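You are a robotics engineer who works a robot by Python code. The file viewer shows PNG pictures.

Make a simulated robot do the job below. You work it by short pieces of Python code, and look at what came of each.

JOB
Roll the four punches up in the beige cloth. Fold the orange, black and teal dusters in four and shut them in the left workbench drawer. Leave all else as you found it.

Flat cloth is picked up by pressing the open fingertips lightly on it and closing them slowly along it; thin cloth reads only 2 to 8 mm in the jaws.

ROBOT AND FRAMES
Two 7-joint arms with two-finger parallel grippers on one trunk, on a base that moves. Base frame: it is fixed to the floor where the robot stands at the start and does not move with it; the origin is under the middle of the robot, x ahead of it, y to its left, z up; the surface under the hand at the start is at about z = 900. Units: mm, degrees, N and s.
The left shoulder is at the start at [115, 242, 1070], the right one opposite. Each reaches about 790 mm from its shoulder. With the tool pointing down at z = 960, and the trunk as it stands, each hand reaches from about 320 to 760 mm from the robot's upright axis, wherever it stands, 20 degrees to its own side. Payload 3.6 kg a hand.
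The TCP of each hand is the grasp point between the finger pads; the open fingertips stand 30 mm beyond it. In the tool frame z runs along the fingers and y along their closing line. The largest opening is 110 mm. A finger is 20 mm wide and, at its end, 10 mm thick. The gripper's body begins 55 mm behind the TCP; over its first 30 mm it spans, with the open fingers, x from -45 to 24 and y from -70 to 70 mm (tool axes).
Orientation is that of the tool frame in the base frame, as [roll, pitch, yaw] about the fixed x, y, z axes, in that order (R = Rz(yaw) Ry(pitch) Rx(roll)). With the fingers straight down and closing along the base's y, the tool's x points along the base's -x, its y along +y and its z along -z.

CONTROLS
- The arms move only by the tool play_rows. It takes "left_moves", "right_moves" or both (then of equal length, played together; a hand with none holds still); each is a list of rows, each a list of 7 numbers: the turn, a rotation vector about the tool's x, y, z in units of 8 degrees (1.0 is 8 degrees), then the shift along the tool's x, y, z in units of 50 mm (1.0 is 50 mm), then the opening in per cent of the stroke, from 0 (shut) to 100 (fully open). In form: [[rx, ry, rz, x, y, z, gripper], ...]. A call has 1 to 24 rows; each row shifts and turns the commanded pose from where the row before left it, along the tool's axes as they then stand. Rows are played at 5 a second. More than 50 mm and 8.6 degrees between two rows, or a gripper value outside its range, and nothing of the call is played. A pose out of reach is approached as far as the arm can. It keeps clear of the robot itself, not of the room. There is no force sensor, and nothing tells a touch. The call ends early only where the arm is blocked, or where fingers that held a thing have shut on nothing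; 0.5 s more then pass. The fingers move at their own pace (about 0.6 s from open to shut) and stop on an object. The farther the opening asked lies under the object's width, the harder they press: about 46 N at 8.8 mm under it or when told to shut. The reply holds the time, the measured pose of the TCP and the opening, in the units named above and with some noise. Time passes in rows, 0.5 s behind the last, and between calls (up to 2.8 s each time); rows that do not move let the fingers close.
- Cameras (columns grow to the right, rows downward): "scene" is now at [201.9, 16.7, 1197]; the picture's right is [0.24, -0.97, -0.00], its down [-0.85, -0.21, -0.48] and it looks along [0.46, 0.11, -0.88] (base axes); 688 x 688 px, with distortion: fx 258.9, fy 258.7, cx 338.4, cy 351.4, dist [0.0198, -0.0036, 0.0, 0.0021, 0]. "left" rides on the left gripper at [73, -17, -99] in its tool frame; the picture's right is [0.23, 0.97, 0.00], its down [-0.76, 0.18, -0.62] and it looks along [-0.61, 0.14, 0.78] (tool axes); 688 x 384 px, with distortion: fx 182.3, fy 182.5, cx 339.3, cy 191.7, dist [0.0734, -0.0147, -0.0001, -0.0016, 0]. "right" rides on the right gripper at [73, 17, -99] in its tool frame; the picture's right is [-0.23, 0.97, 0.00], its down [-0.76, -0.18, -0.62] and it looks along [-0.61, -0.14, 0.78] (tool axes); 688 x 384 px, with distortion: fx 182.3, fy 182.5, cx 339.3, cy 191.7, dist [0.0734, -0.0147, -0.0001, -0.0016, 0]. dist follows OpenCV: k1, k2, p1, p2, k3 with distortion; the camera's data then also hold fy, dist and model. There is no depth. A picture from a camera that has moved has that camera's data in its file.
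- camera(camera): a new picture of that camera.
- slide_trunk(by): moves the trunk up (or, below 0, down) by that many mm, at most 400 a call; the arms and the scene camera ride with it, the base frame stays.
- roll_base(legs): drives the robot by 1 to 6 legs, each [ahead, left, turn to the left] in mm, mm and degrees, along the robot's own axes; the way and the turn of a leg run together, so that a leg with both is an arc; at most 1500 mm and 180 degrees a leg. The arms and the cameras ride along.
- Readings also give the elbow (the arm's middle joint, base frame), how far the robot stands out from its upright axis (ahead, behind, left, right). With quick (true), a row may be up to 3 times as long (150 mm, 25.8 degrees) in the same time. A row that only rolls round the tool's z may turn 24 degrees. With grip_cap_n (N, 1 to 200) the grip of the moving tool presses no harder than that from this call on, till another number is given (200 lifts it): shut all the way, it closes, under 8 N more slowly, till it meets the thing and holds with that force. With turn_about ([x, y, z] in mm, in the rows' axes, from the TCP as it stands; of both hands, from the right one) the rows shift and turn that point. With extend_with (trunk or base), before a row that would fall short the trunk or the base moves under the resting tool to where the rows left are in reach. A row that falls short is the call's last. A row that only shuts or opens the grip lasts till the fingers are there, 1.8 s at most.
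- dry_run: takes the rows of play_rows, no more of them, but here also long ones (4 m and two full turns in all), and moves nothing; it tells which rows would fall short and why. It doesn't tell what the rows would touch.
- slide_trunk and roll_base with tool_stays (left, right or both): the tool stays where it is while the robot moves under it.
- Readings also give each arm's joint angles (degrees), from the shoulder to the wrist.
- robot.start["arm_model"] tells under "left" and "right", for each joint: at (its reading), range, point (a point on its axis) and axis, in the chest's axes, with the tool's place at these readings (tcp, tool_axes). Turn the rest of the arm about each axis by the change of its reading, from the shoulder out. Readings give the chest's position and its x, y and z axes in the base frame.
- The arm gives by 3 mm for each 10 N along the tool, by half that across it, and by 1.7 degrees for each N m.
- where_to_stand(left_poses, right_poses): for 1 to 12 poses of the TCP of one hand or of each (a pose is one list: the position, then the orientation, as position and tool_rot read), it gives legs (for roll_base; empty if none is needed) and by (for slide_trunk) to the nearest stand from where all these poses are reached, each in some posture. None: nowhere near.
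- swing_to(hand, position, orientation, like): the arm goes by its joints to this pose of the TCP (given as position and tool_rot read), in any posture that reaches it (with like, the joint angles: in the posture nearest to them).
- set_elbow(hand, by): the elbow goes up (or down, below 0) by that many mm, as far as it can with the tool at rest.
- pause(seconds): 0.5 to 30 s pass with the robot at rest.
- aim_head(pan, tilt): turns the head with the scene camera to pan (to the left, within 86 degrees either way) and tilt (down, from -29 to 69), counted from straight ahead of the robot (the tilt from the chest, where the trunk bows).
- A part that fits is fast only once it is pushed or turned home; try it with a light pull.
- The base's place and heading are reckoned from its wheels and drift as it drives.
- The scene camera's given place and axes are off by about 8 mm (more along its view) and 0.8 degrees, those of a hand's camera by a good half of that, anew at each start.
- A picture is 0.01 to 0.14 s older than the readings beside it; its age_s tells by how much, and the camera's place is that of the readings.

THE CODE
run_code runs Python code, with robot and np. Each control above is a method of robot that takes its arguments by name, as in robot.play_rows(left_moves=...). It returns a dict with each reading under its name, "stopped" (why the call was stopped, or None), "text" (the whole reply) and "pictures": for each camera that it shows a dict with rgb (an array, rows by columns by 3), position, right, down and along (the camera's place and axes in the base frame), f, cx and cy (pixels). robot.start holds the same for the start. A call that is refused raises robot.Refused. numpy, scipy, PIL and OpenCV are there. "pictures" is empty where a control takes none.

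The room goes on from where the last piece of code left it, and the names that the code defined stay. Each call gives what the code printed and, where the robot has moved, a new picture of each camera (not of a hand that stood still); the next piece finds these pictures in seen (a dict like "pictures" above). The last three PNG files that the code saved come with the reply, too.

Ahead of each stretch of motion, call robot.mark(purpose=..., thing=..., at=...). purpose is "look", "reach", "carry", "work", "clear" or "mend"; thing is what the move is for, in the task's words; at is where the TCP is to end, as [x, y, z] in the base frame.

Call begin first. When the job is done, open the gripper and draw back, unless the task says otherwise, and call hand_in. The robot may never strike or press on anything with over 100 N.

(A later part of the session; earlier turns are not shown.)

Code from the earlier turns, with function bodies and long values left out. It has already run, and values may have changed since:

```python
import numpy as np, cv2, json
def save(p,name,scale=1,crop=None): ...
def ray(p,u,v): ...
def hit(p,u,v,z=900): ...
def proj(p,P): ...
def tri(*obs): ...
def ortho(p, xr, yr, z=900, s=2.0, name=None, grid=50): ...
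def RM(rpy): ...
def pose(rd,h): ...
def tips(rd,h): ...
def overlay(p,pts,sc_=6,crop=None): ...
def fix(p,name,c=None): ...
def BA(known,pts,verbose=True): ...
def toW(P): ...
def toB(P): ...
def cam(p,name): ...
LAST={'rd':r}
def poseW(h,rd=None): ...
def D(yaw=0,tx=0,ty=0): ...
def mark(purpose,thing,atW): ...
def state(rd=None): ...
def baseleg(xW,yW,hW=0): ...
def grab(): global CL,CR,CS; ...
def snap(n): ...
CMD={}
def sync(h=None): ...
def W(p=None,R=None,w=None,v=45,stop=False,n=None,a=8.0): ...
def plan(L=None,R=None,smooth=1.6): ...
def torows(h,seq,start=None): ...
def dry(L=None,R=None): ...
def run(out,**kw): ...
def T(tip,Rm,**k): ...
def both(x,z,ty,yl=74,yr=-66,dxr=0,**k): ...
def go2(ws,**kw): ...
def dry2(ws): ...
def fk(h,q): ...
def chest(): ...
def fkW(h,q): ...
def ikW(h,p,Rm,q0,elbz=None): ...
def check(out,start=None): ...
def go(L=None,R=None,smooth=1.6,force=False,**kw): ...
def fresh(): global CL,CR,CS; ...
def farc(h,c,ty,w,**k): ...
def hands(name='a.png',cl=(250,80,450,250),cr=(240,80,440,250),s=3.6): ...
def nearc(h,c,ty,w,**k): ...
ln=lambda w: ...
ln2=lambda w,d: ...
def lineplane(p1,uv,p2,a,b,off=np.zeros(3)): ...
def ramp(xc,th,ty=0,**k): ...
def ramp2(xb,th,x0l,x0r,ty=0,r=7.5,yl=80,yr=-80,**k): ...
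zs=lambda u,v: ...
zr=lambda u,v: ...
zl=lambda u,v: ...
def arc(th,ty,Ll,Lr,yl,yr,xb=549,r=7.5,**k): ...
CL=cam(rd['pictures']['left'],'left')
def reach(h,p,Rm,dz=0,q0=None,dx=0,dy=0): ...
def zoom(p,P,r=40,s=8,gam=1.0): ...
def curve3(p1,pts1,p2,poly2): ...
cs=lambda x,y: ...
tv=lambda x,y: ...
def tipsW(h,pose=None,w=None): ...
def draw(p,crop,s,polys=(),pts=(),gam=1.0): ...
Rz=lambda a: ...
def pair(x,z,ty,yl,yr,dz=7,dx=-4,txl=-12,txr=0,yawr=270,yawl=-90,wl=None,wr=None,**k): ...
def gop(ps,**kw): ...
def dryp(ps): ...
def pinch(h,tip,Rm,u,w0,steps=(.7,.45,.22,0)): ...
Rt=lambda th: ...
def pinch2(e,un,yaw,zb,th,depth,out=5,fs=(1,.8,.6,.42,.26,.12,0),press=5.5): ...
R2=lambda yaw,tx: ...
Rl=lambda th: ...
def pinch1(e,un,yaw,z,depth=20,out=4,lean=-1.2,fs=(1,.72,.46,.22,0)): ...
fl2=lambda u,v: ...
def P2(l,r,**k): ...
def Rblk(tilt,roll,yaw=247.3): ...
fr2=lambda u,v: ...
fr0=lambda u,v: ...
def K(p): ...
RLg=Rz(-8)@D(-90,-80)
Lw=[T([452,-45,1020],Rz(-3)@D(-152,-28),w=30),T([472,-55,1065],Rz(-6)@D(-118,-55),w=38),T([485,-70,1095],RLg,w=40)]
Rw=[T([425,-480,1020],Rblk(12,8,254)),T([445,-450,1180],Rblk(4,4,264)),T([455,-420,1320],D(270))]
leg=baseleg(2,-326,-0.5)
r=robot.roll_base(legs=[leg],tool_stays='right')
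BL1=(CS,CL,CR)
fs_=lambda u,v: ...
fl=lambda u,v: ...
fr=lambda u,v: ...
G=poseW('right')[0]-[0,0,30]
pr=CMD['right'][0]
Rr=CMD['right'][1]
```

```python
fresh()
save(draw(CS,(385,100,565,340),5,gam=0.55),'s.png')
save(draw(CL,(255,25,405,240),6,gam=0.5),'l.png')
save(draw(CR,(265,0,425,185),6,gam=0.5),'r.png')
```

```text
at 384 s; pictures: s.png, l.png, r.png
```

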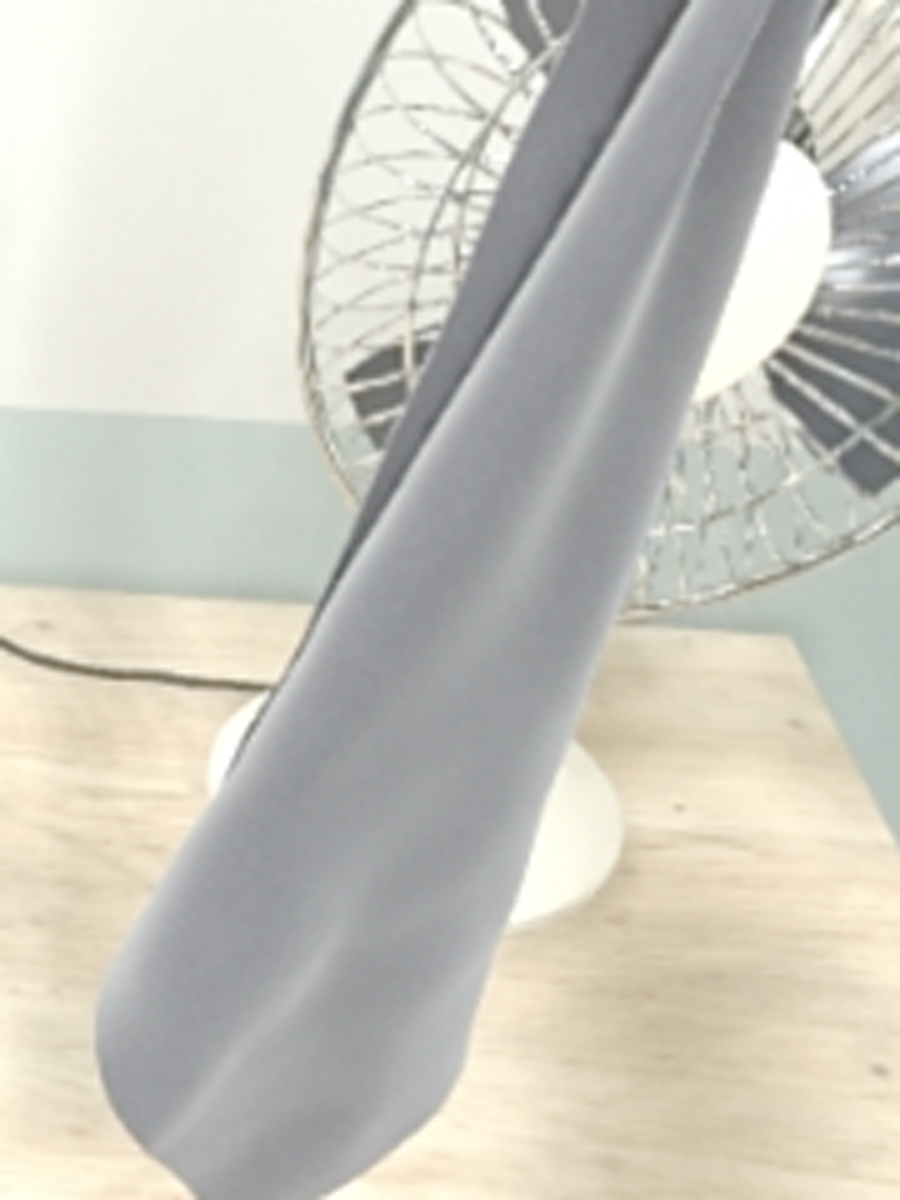

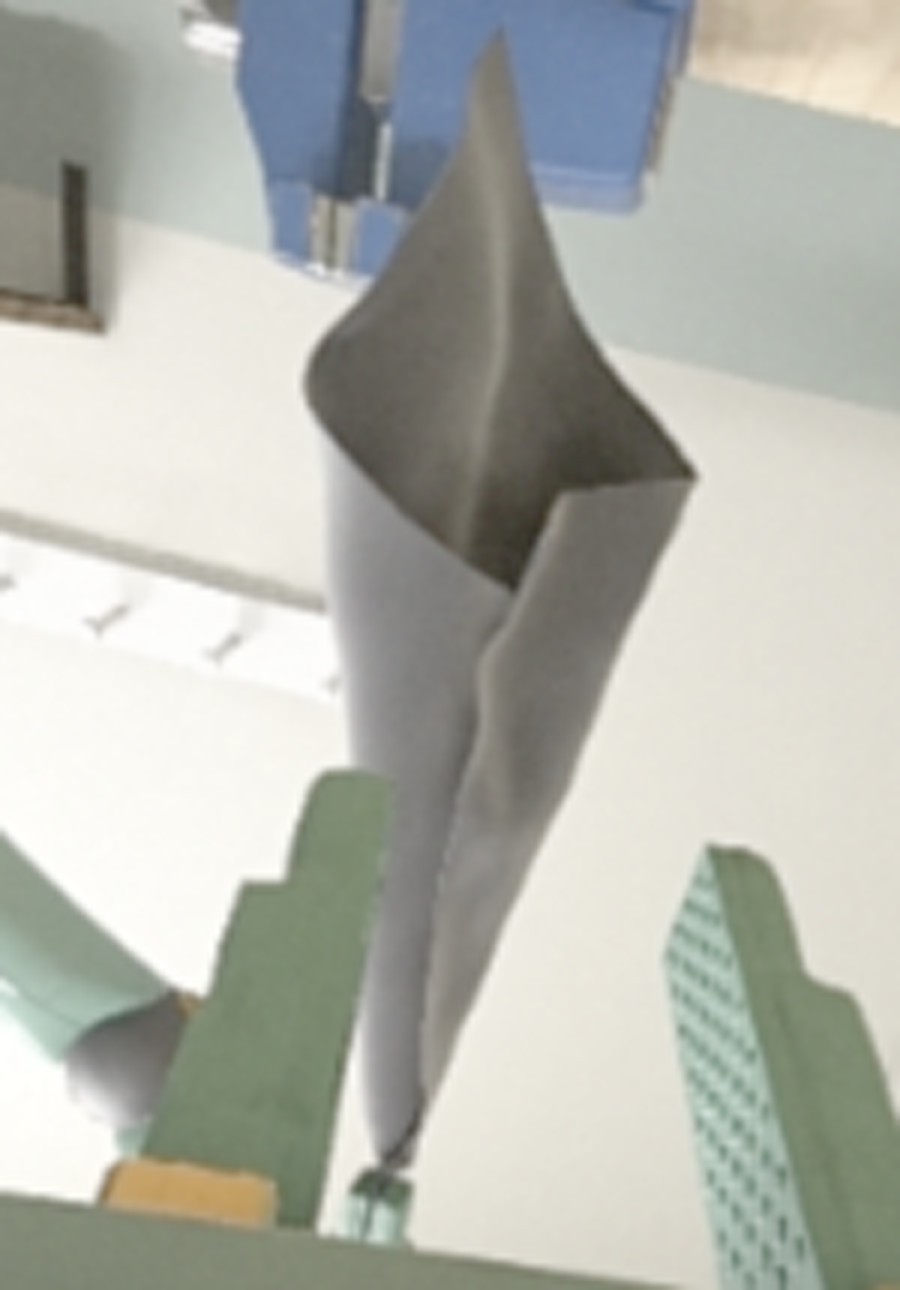

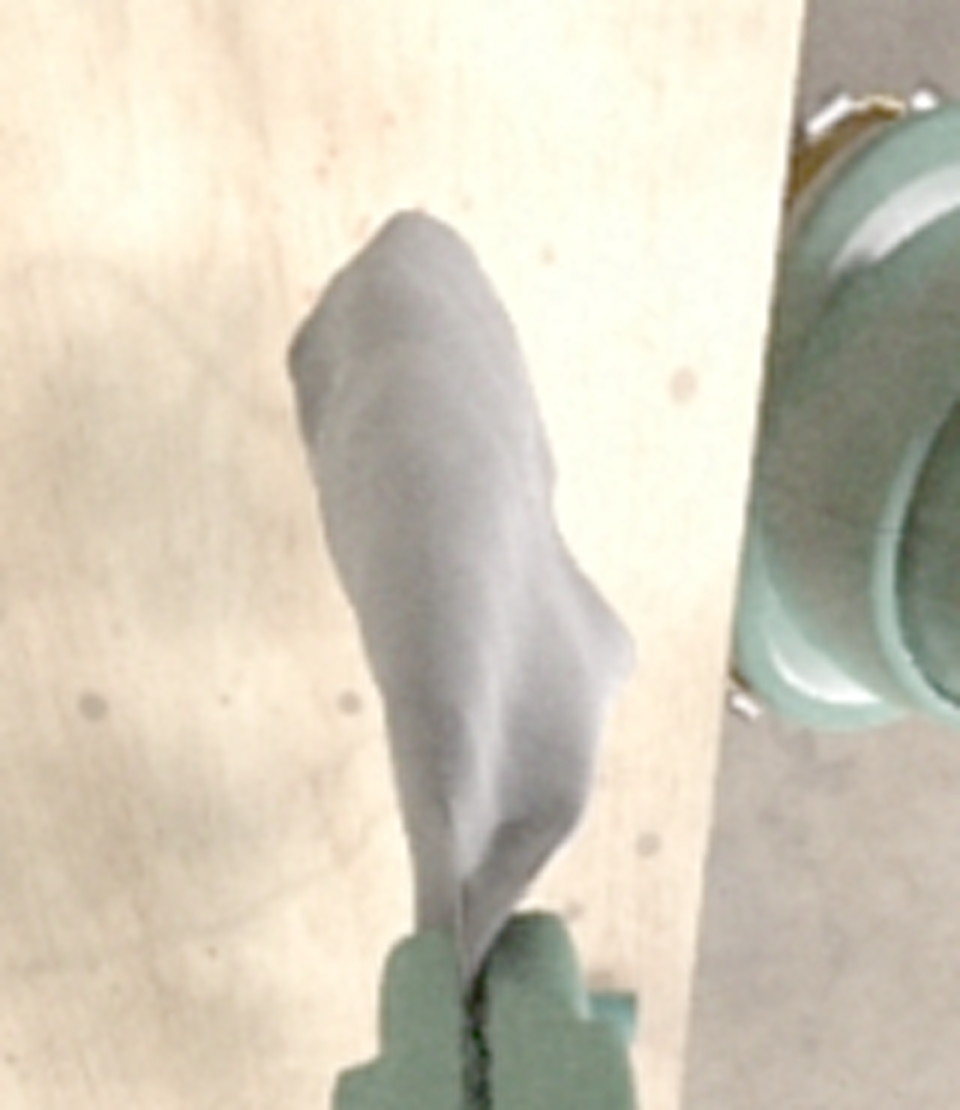

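```python
BL2=(CS,CL,CR)
fs_=lambda u,v:(CS,385+u/5-.5,100+v/5-.5); fl=lambda u,v:(CL,255+u/6-.5,25+v/6-.5); fr=lambda u,v:(CR,265+u/6-.5,v/6-.5)
print('farfold',tri(fl(697,478),fr(288,355)))
print('nearfold',tri(fl(305,380),fr(637,650)),tri(fl(305,380),fs_(97,1040)))
polyL=[fl(*q)[1:] for q in [(558,490),(535,550),(512,600),(480,660),(475,740),(450,840),(432,950),(420,1100)]]
print(curve3(CS,[fs_(*q)[1:] for q in [(228,775),(270,695),(310,625),(360,510),(430,350),(510,170),(580,20)]],CL,polyL).round(1))
obsE=fl(558,490); o,d=ray(*obsE); G=poseW('right')[0]-[0,0,30]
for y in (-370,-385,-400,-415,-430):
    X=o+d*(y-o[1])/d[1]; print(X.round(1),np.linalg.norm(X-G).round(1),((proj(CS,X[None])[0]-[385,100]+.5)*5).round())
# before the turn, carried along
o1,d1=ray(BL1[0],365+702/8-.5,200+820/8-.5); o1=G+Rz(-170)@(o1-G); d1=Rz(-170)@d1
A_=sum(np.eye(3)-np.outer(q,q) for q in (d,d1)); b_=sum((np.eye(3)-np.outer(q,q))@oo for oo,q in((o,d),(o1,d1)))
X=np.linalg.solve(A_,b_); print(X.round(1),np.linalg.norm(np.cross(X-o,d)))
```

```text
farfold (array([ 505.2, -472.6, 1050.6]), [1.3, 1.3])
nearfold (array([ 400.8, -391. , 1049.4]), [2.2, 2.2]) (array([ 418. , -374.3, 1058.4]), [14.1, 14.1])
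[[ 459.8 -396.1 1137.5    0.2]
 [ 458.7 -399.2 1161.3    0.1]
 [ 458.8 -402.7 1179.3    0.1]
 [ 459.8 -404.6 1204.8    0. ]
 [ 462.5 -407.4 1234.3    0.2]
 [ 465.3 -410.3 1262.     0.4]
 [ 469.7 -413.5 1281.1    7.2]]
[ 470.9 -370.  1057.4] 268.2 [ 70. 964.]
[ 469.9 -385.  1058.3] 264.9 [118. 968.]
[ 469.  -400.  1059.1] 262.4 [166. 973.]
[ 468.1 -415.  1059.9] 260.8 [215. 978.]
[ 467.2 -430.  1060.8] 260.0 [265. 983.]
[ 463.8 -394.4 1065.2] 8.472673109980688
at 384 s; pictures: none, as the robot has not moved
```

```python
RLg=Rz(14)@D(-90,-78); f=RLg[:,2]; c=RLg[:,1]; print(f.round(2),c.round(2))
E=np.array([469,-398,1059.])
mark('reach','black duster second corner',E-12*f)
go(L=[T([470,-290,1082],Rz(4)@D(-90,-79),w=34),T(E+[0,0,8]-42*f,RLg,w=28,v=30)])
fresh()
save(draw(CL,(255,25,425,240),6,gam=0.5,pts=[E]),'l.png')
save(draw(CS,(345,220,505,360),6,gam=0.55,pts=[E]),'s.png')
```

```text
[ 0.2 -0.9 -0.2] [ 1.   0.2 -0. ]
left [ 451.8 -330.1 1082.2] err [-0.2 -0.5  0.2] rot 0.3 w 27.9 rows 4 q [48, 37, -51, 118, 92, -40, -13]
at 385 s; pictures: scene, left, l.png, s.png
```

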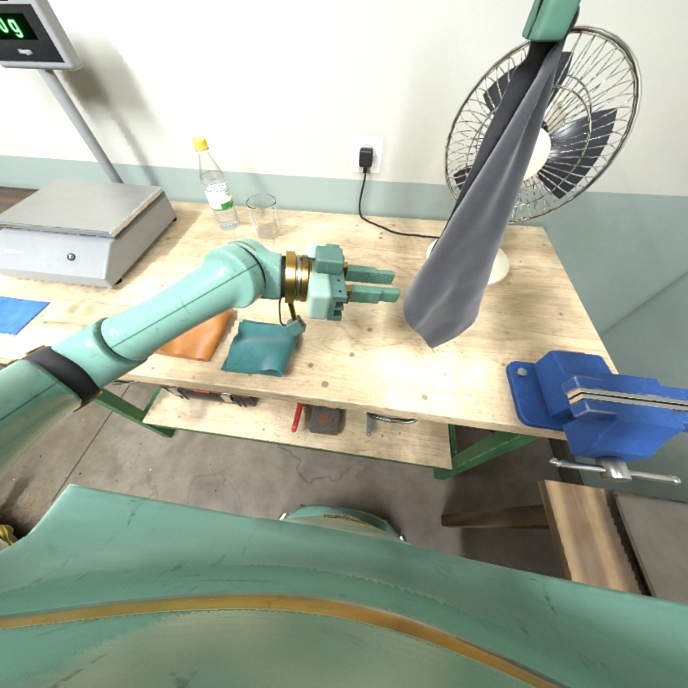

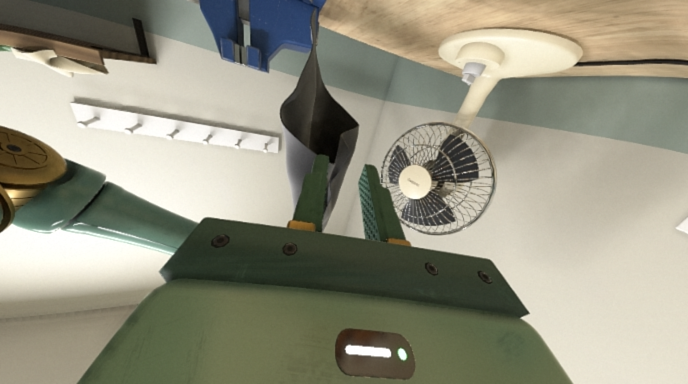

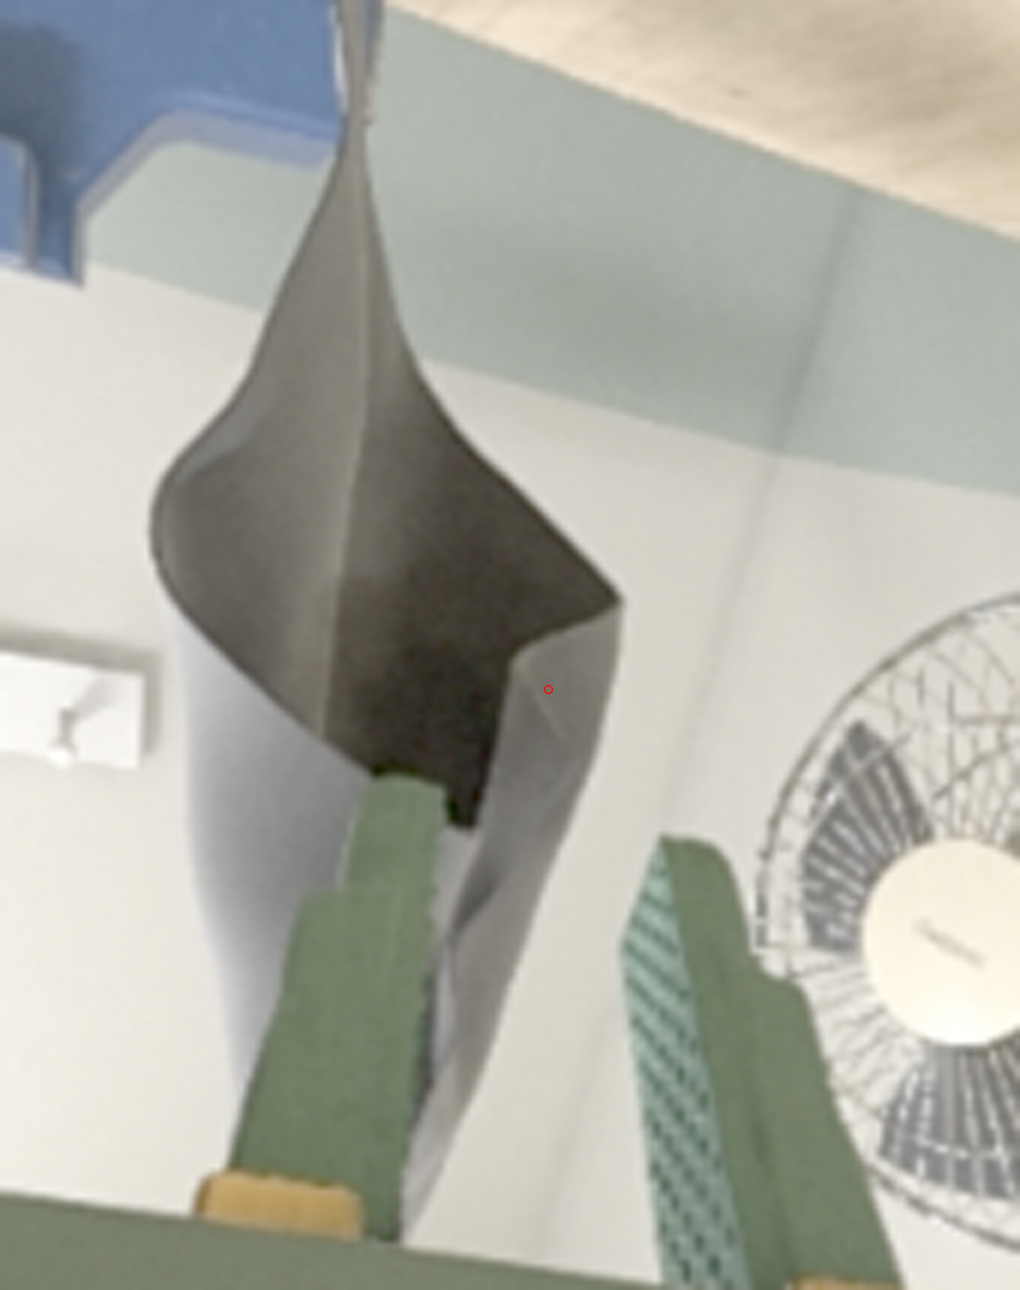

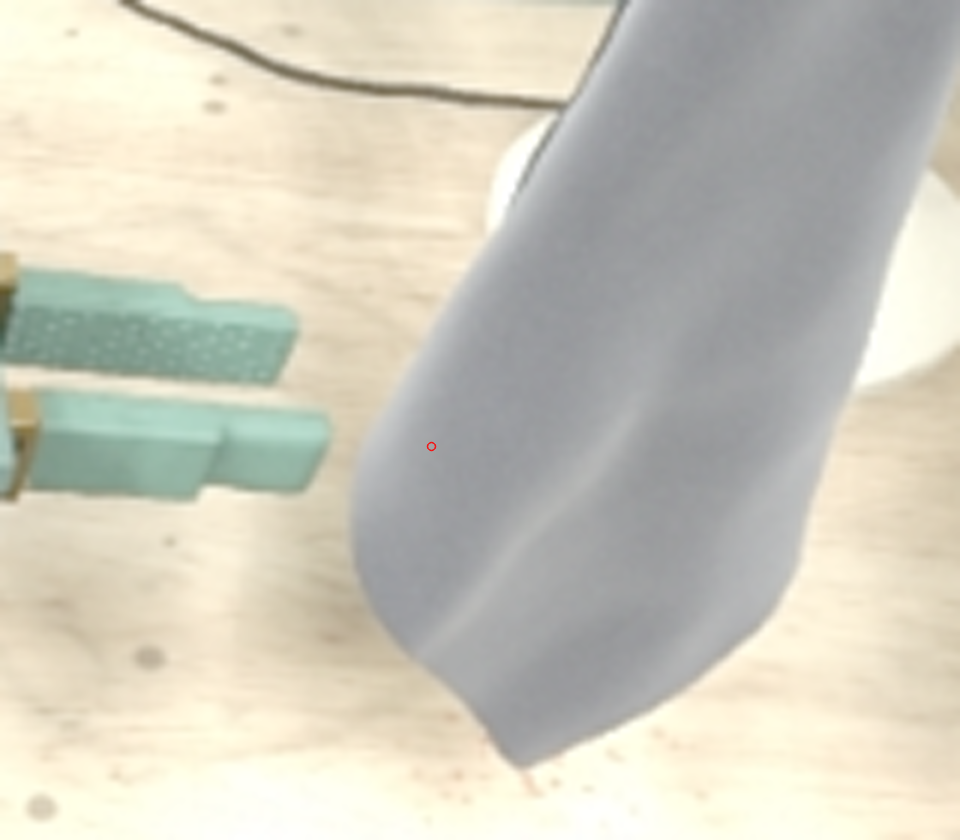

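```python
fl2=lambda u,v:(CL,255+u/6-.5,25+v/6-.5); flA=lambda u,v:(BL2[1],255+u/6-.5,25+v/6-.5)
print('E',tri(obsE,fl2(513,657)))
print('fold',tri(flA(697,478),fl2(622,600)))
polyA=[flA(*q)[1:] for q in [(558,490),(535,550),(512,600),(480,660),(475,740),(450,840),(432,950),(420,1100)]]
print(curve3(CL,[fl2(*q)[1:] for q in [(505,700),(492,770),(478,830),(465,890),(442,950)]],BL2[1],polyA).round(1))
polyA=[flA(*q)[1:] for q in [(305,380),(325,430),(380,495),(440,545),(515,590),(560,615)]]
print(curve3(CL,[fl2(*q)[1:] for q in [(175,605),(240,670),(310,735),(370,770),(450,822),(472,830)]],BL2[1],polyA).round(1))
polyA=[flA(*q)[1:] for q in [(558,490),(600,486),(650,482),(697,478)]]
print(curve3(CL,[fl2(*q)[1:] for q in [(535,645),(560,632),(590,618)]],BL2[1],polyA).round(1))
```

```text
E (array([ 468.2, -417.9, 1059.2]), [0.9, 0.9])
fold (array([ 506.3, -466.5, 1050.6]), [0.1, 0.1])
[[ 467.1 -413.5 1064.8    0.2]
 [ 465.5 -407.7 1075.8    0.1]
 [ 463.5 -402.2 1085.1    0.1]
 [ 461.  -394.9 1093.6    0.2]
 [ 458.  -391.5 1103.6    0.1]]
[[ 410.5 -371.6 1051.8    0. ]
 [ 444.5 -675.4 1123.8    0. ]
 [ 442.2 -464.6 1089.3    0. ]
 [ 450.6 -437.9 1087.4    0.1]
 [ 457.1 -398.3 1083.     0. ]
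 [ 462.2 -401.6 1085.     0. ]]
[[ 476.9 -432.3 1057.8    0.1]
 [ 484.6 -441.6 1056.     0.1]
 [ 494.1 -451.8 1053.6    0. ]]
at 385 s; pictures: none, as the robot has not moved
```

```python
def avg(cam,n=8):
    return np.mean([robot.camera(camera=cam)['pictures'][cam]['rgb'].astype(float) for _ in range(n)],0)
def stretch(im,lo,hi,g=0.7): return (255*np.clip((im-lo)/(hi-lo),0,1)**g).astype(np.uint8)
im=avg('left')
save(stretch(im,5,120),'l.png',11,crop=(300,105,380,215))
save(stretch(BL2[1]['rgb'].astype(float),5,130),'l2.png',10,crop=(305,85,385,215))
im=avg('scene')
save(stretch(im,30,160),'s.png',5,crop=(395,20,595,260))
```

```text
at 385 s; pictures: l.png, l2.png, s.png
```

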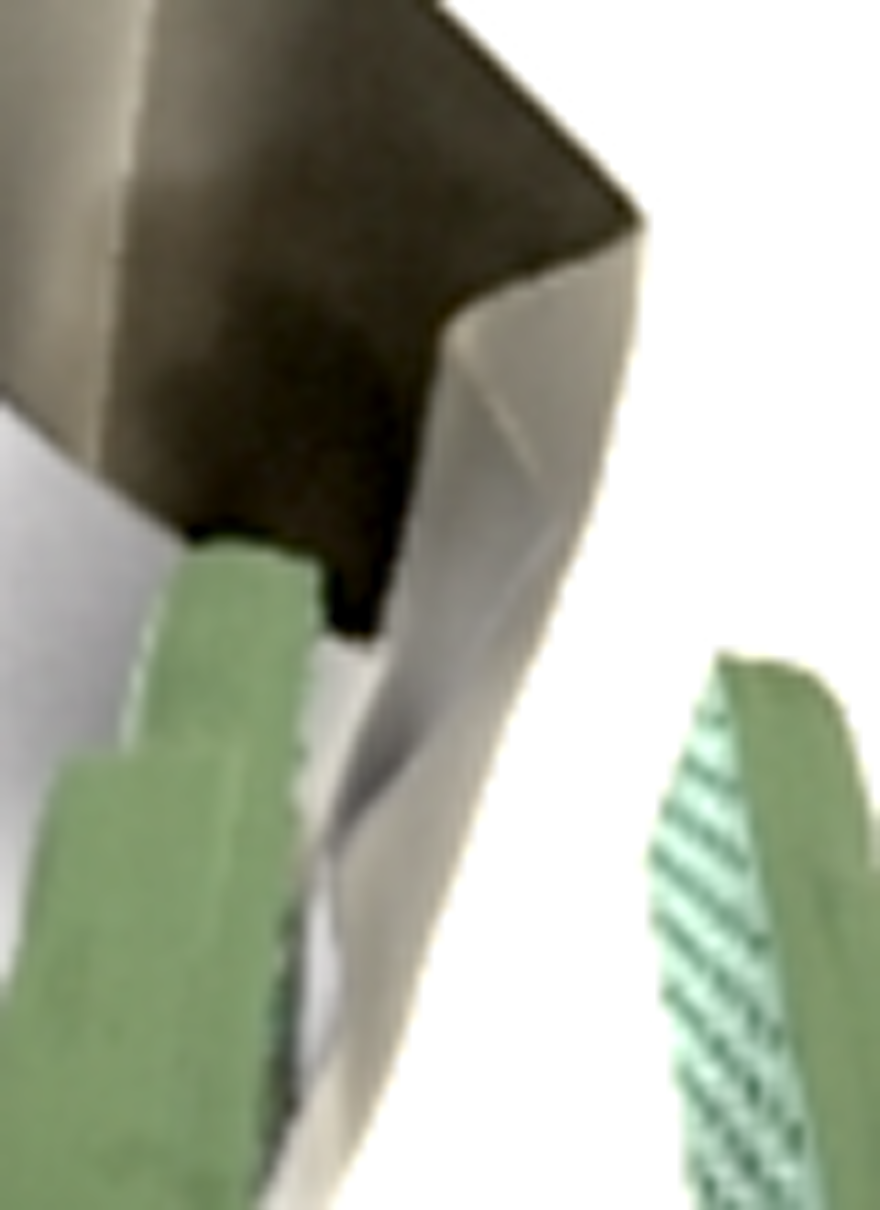

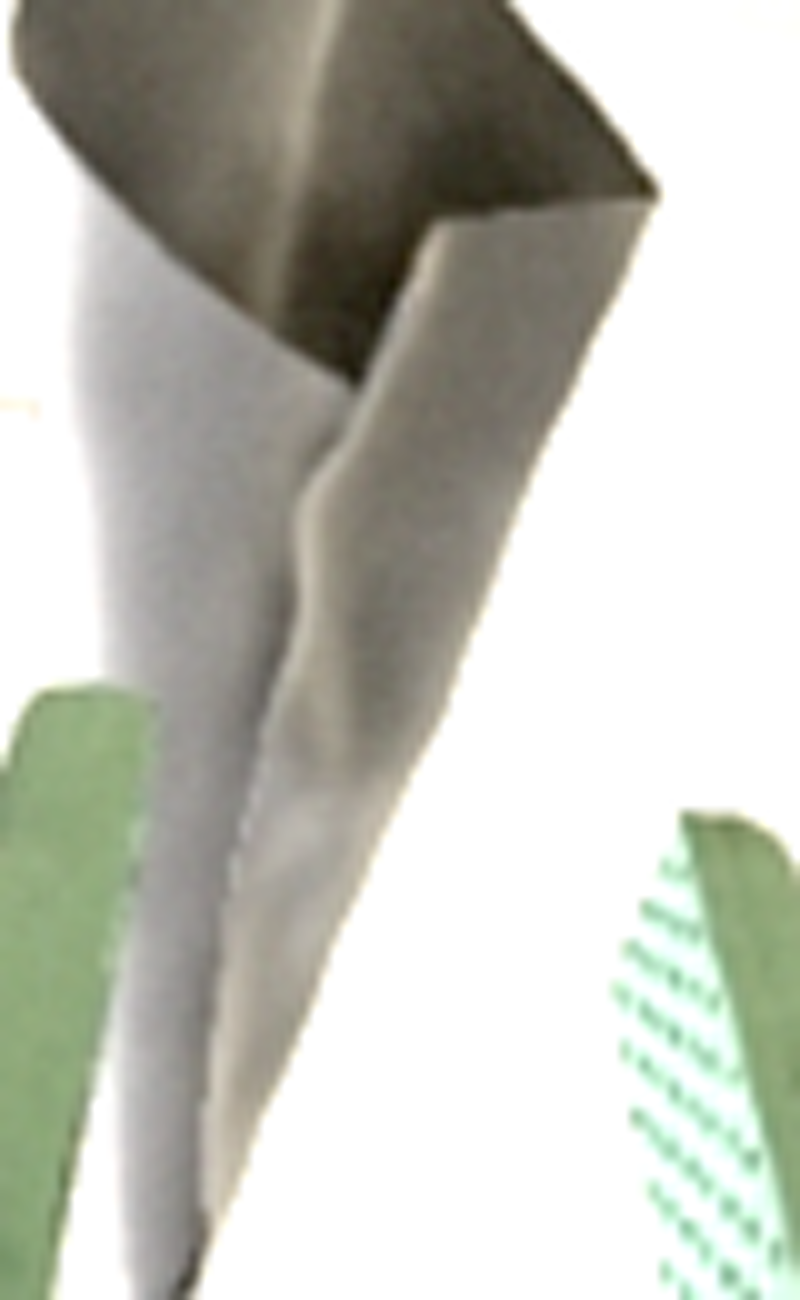

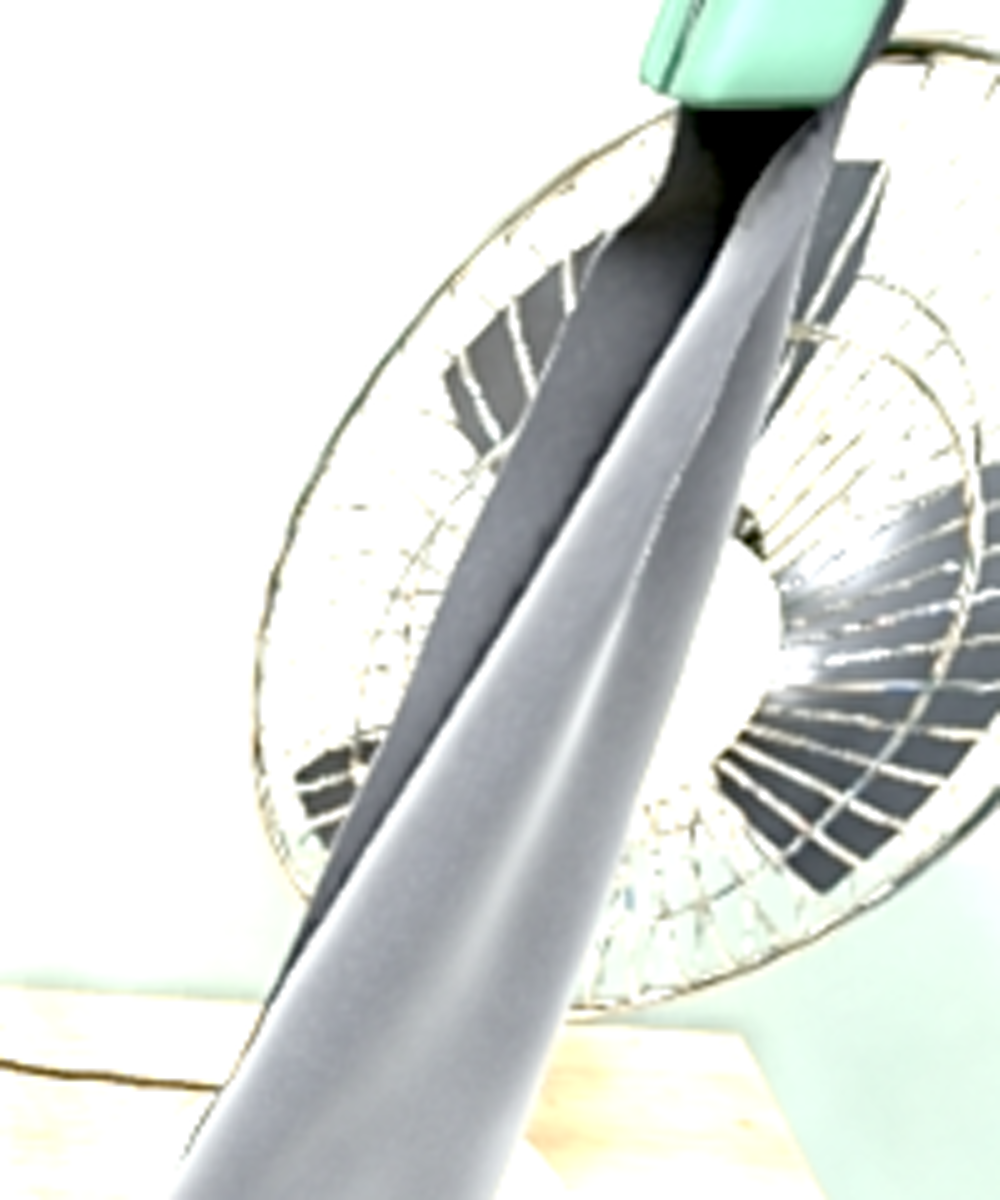

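```python
BL3=(CS,CL,CR); obsE2=fl2(513,657)
RLg=Rz(21)@D(-90,-80); f=RLg[:,2]; c=RLg[:,1]
E=np.array([468.2,-416,1059.2])
tg=E+13*f+[0,0,10]+1*c
go(L=[T(tg-28*f,Rz(19)@D(-90,-80),w=28,v=22),T(tg,RLg,w=28,v=14)])
fresh()
im=avg('left',5)
save(stretch(im,5,150),'l.png',8,crop=(285,105,405,240))
p,Rm=poseW('left'); print((Rm.T@(E-p)).round(1),proj(CL,E[None]))
```

```text
left [ 463.5 -400.3 1072. ] err [ 0.4 -0.3 -0.2] rot 0.1 w 27.9 rows 4 q [45, 22, -52, 114, 64, -41, 5]
[ 9.8 -1.2 18.3] [[346.9 167.8]]
at 388 s; pictures: scene, left, l.png
```

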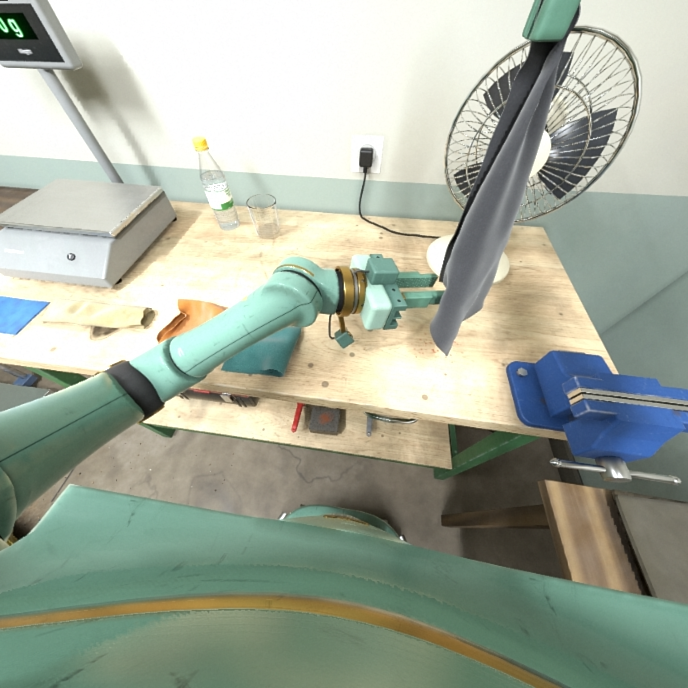

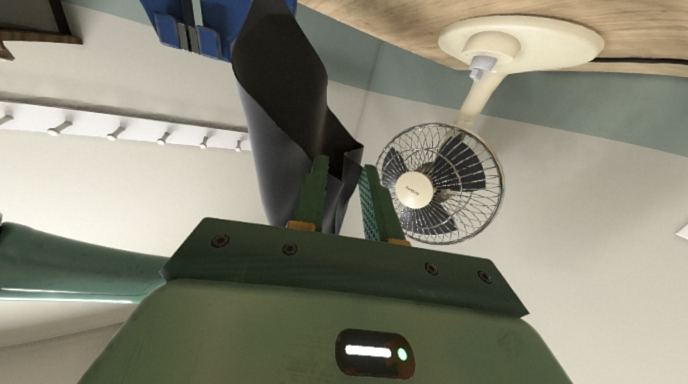

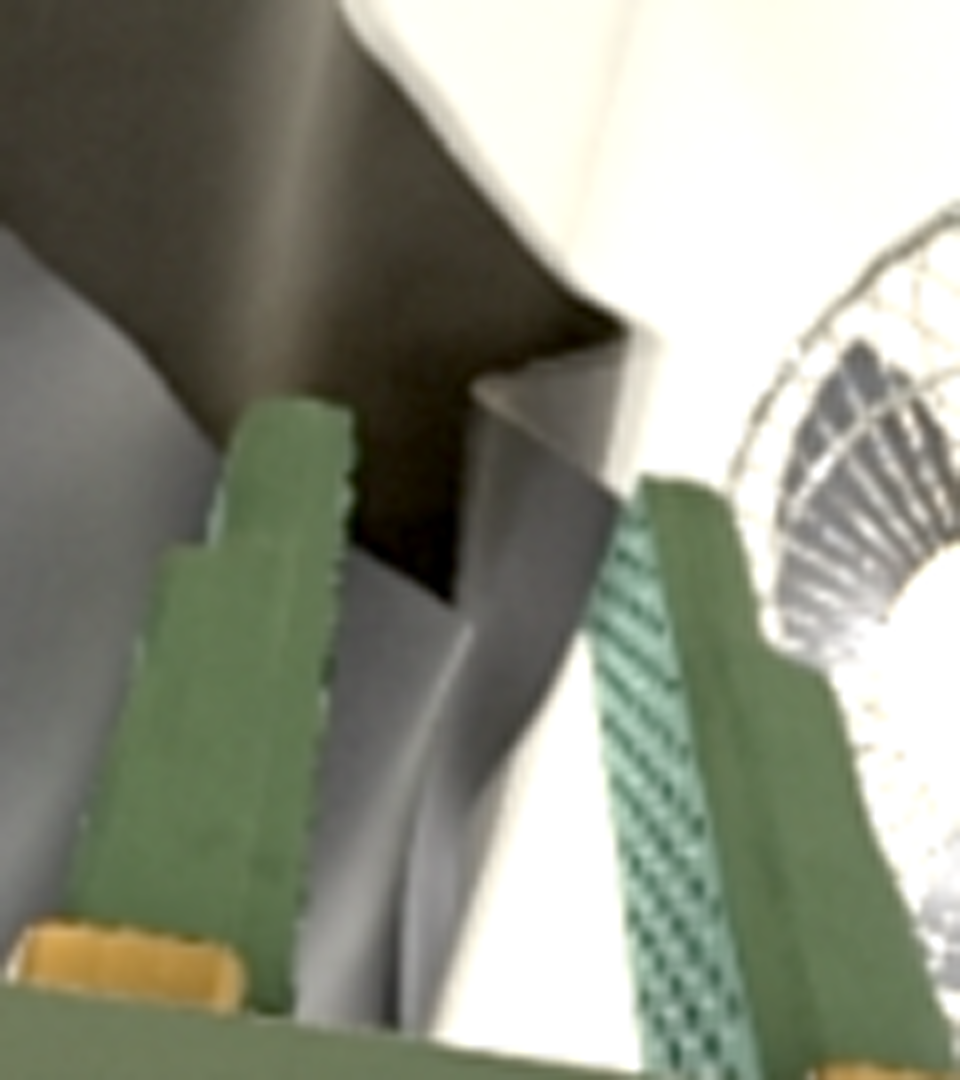

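```python
robot.pause(seconds=1.5)
fresh()
im=avg('left',5)
save(stretch(im,5,150),'l.png',7,crop=(255,85,405,240))
save(stretch(avg('scene',4),20,200),'s.png',8,crop=(395,220,515,360))
```

```text
at 390 s; pictures: scene, l.png, s.png
```

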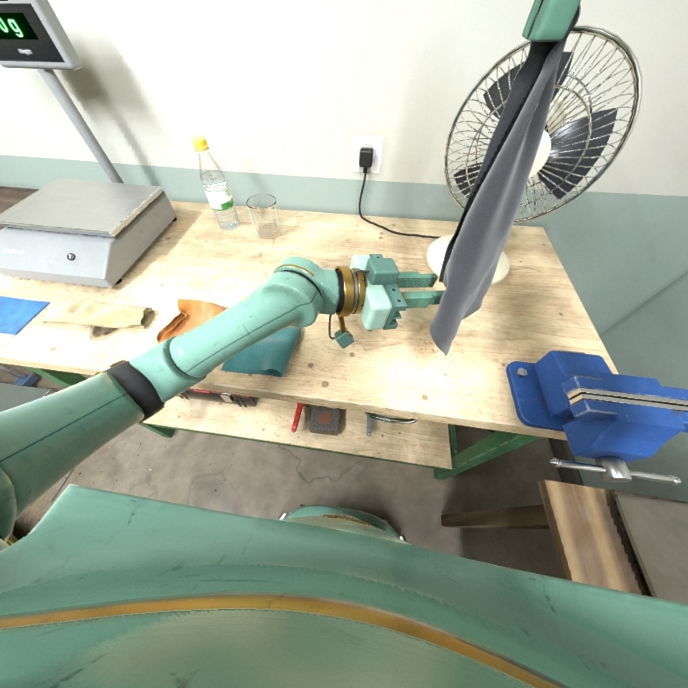

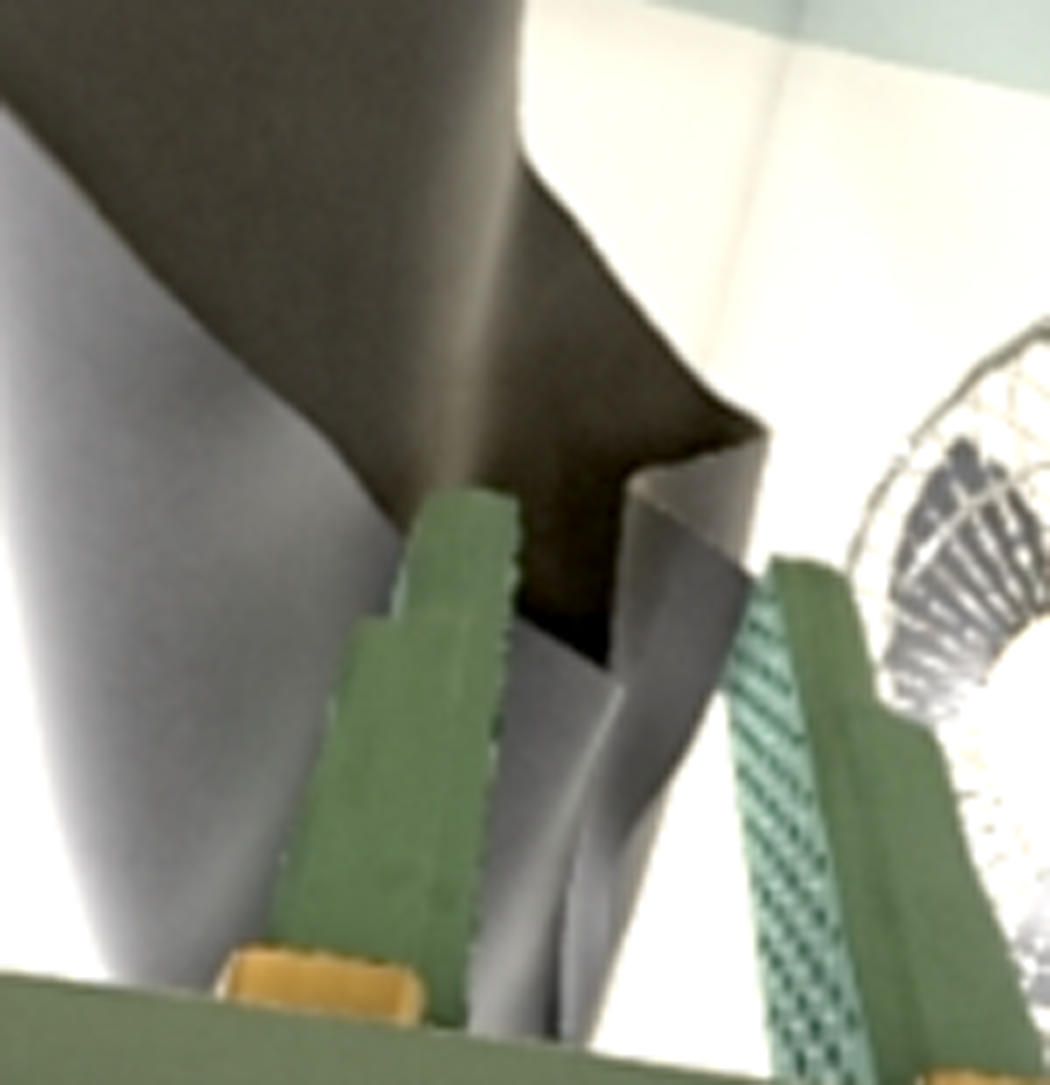

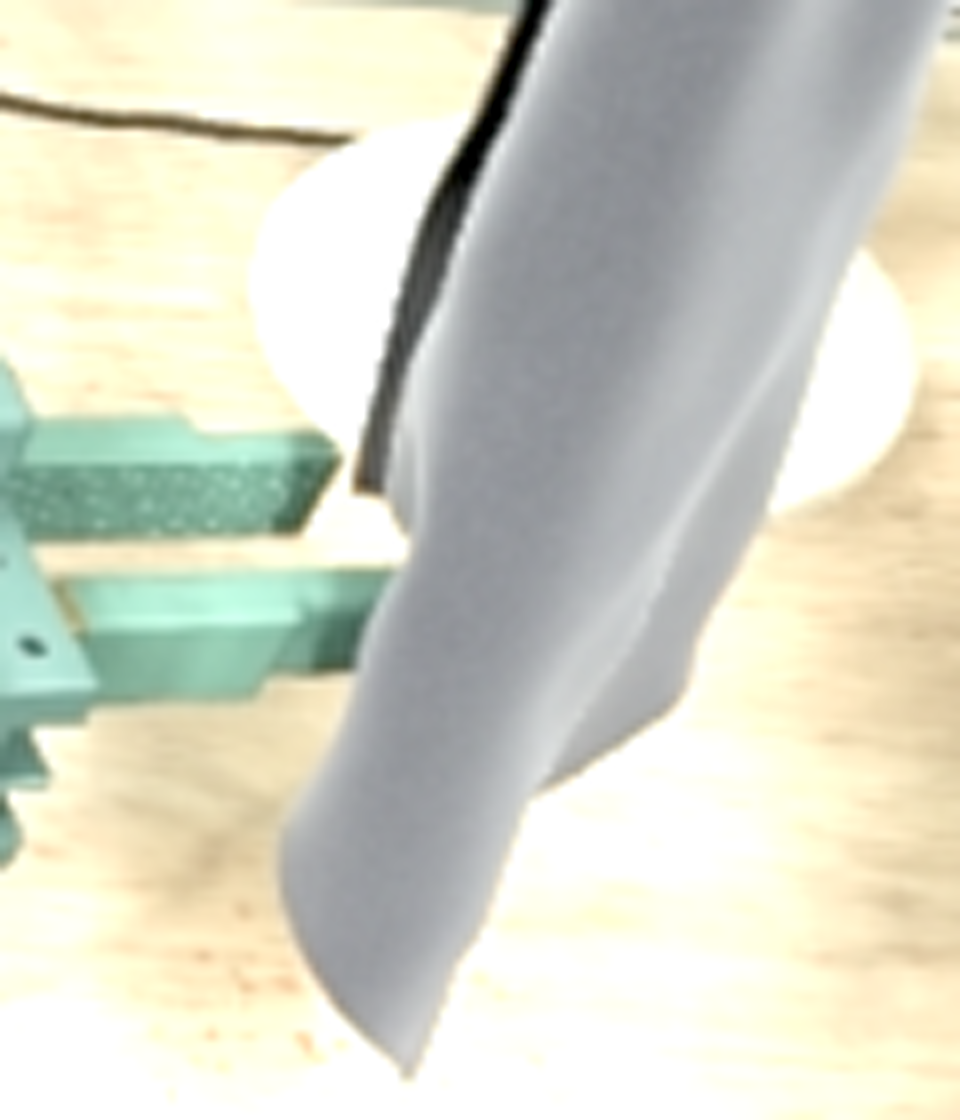

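```python
fs_=lambda u,v:(CS,395+u/8-.5,220+v/8-.5); fl=lambda u,v:(CL,255+u/7-.5,85+v/7-.5)
p,Rm=poseW('left')
# scene offset from the far fingertip
tp=tipsW('left'); 
for t in tp: print(t.round(1).tolist(),((proj(CS,t)-[395,220]+.5)*8).round().tolist())
for l in ((632,480),(620,570),(612,660),(622,690),(600,760),(578,830),(565,920),(640,820)):
    X,res=tri(fs_(353,492),fl(*l)); print(l,X,res,(Rm.T@(X-p)).round(1),np.linalg.norm(X-G).round())
o,d=ray(*fs_(353,492)); 
print([((proj(CL,(o+d*t)[None])[0]-[255,85]+.5)*7).round().tolist() for t in (420,430,440,450)])
```

```text
[[486.5, -421.3, 1056.9], [487.7, -424.6, 1076.6], [497.1, -421.0, 1076.6], [495.8, -417.7, 1056.9]] [[288.0, 554.0], [335.0, 475.0], [314.0, 442.0], [268.0, 521.0]]
[[460.4, -431.3, 1056.9], [461.7, -434.5, 1076.6], [452.3, -438.1, 1076.6], [451.1, -434.8, 1056.9]] [[347.0, 651.0], [398.0, 573.0], [421.0, 609.0], [369.0, 687.0]]
(632, 480) [ 484.5 -436.2 1063.2] [11.3, 11.3] [ 1.5  6.8 41.9] 259.0
(620, 570) [ 480.7 -432.6 1070.6] [7.7, 7.7] [-4.9  4.5 36. ] 251.0
(612, 660) [ 476.9 -428.8 1077.8] [3.9, 3.9] [-11.2   2.3  29.9] 244.0
(622, 690) [ 476.9 -427.4 1079.7] [2.1, 2.1] [-12.8   2.8  28.3] 242.0
(600, 760) [ 472.3 -424.1 1085.7] [0.1, 0.1] [-17.9  -0.3  22.6] 235.0
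(578, 830) [ 467.7 -420.8 1091.5] [2.3, 2.3] [-22.8  -3.4  16.9] 229.0
(565, 920) [ 463.3 -416.4 1098.1] [5.6, 5.6] [-28.3  -6.   10.2] 222.0
(640, 820) [ 473.7 -420.9 1088.5] [4.4, 4.4] [-20.2   2.2  19.7] 233.0
[[527.0, 825.0], [588.0, 769.0], [647.0, 714.0], [704.0, 662.0]]
at 390 s; pictures: none, as the robot has not moved
```

```python
RLg=Rz(16)@D(-90,-80); f=RLg[:,2]; c=RLg[:,1]
E=np.array([461.5,-397,1085.])
go(L=[T(tg-25*f+[0,0,2],Rz(19)@D(-90,-80),w=24,v=13),T(E+[0,0,8]-16*f,RLg,w=17,v=14)])
robot.pause(seconds=1.5)
```

```text
left [ 448.7 -354.1 1101.3] err [-0.3 -0.6  0.3] rot 0.2 w 17.7 rows 5 q [50, 34, -52, 120, 81, -39, -1]
at 393 s; pictures: scene, left
```

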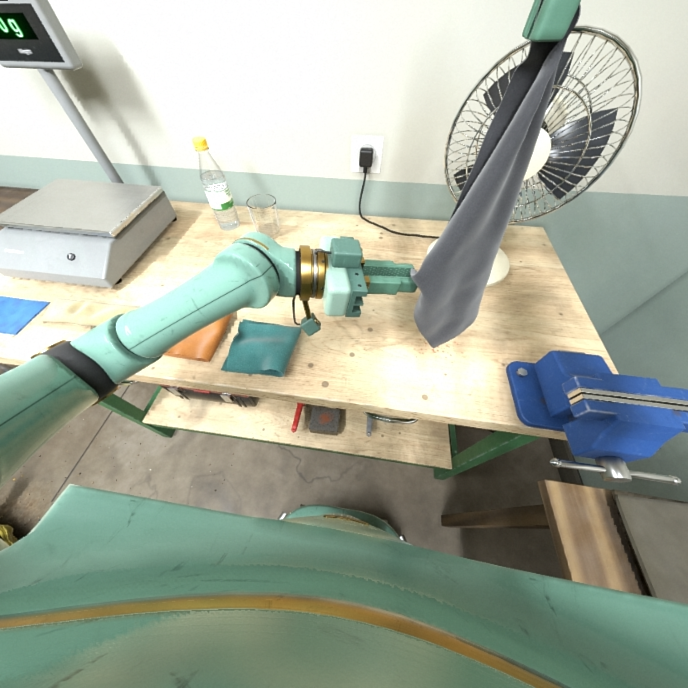

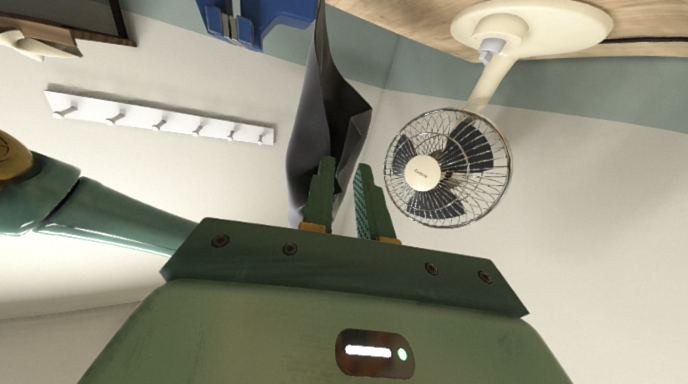

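```python
fresh()
im=avg('left',6)
save(stretch(im,5,150),'l.png',8,crop=(285,105,405,240))
save(stretch(avg('scene',4),20,200),'s.png',8,crop=(375,210,495,340))
p,Rm=poseW('left')
for t in tipsW('left'): print(((proj(CS,t)-[375,210]+.5)*8).round().tolist())
```

```text
[[265.0, 573.0], [309.0, 485.0], [293.0, 450.0], [251.0, 538.0]]
[[293.0, 638.0], [339.0, 551.0], [356.0, 590.0], [308.0, 677.0]]
at 393 s; pictures: l.png, s.png
```

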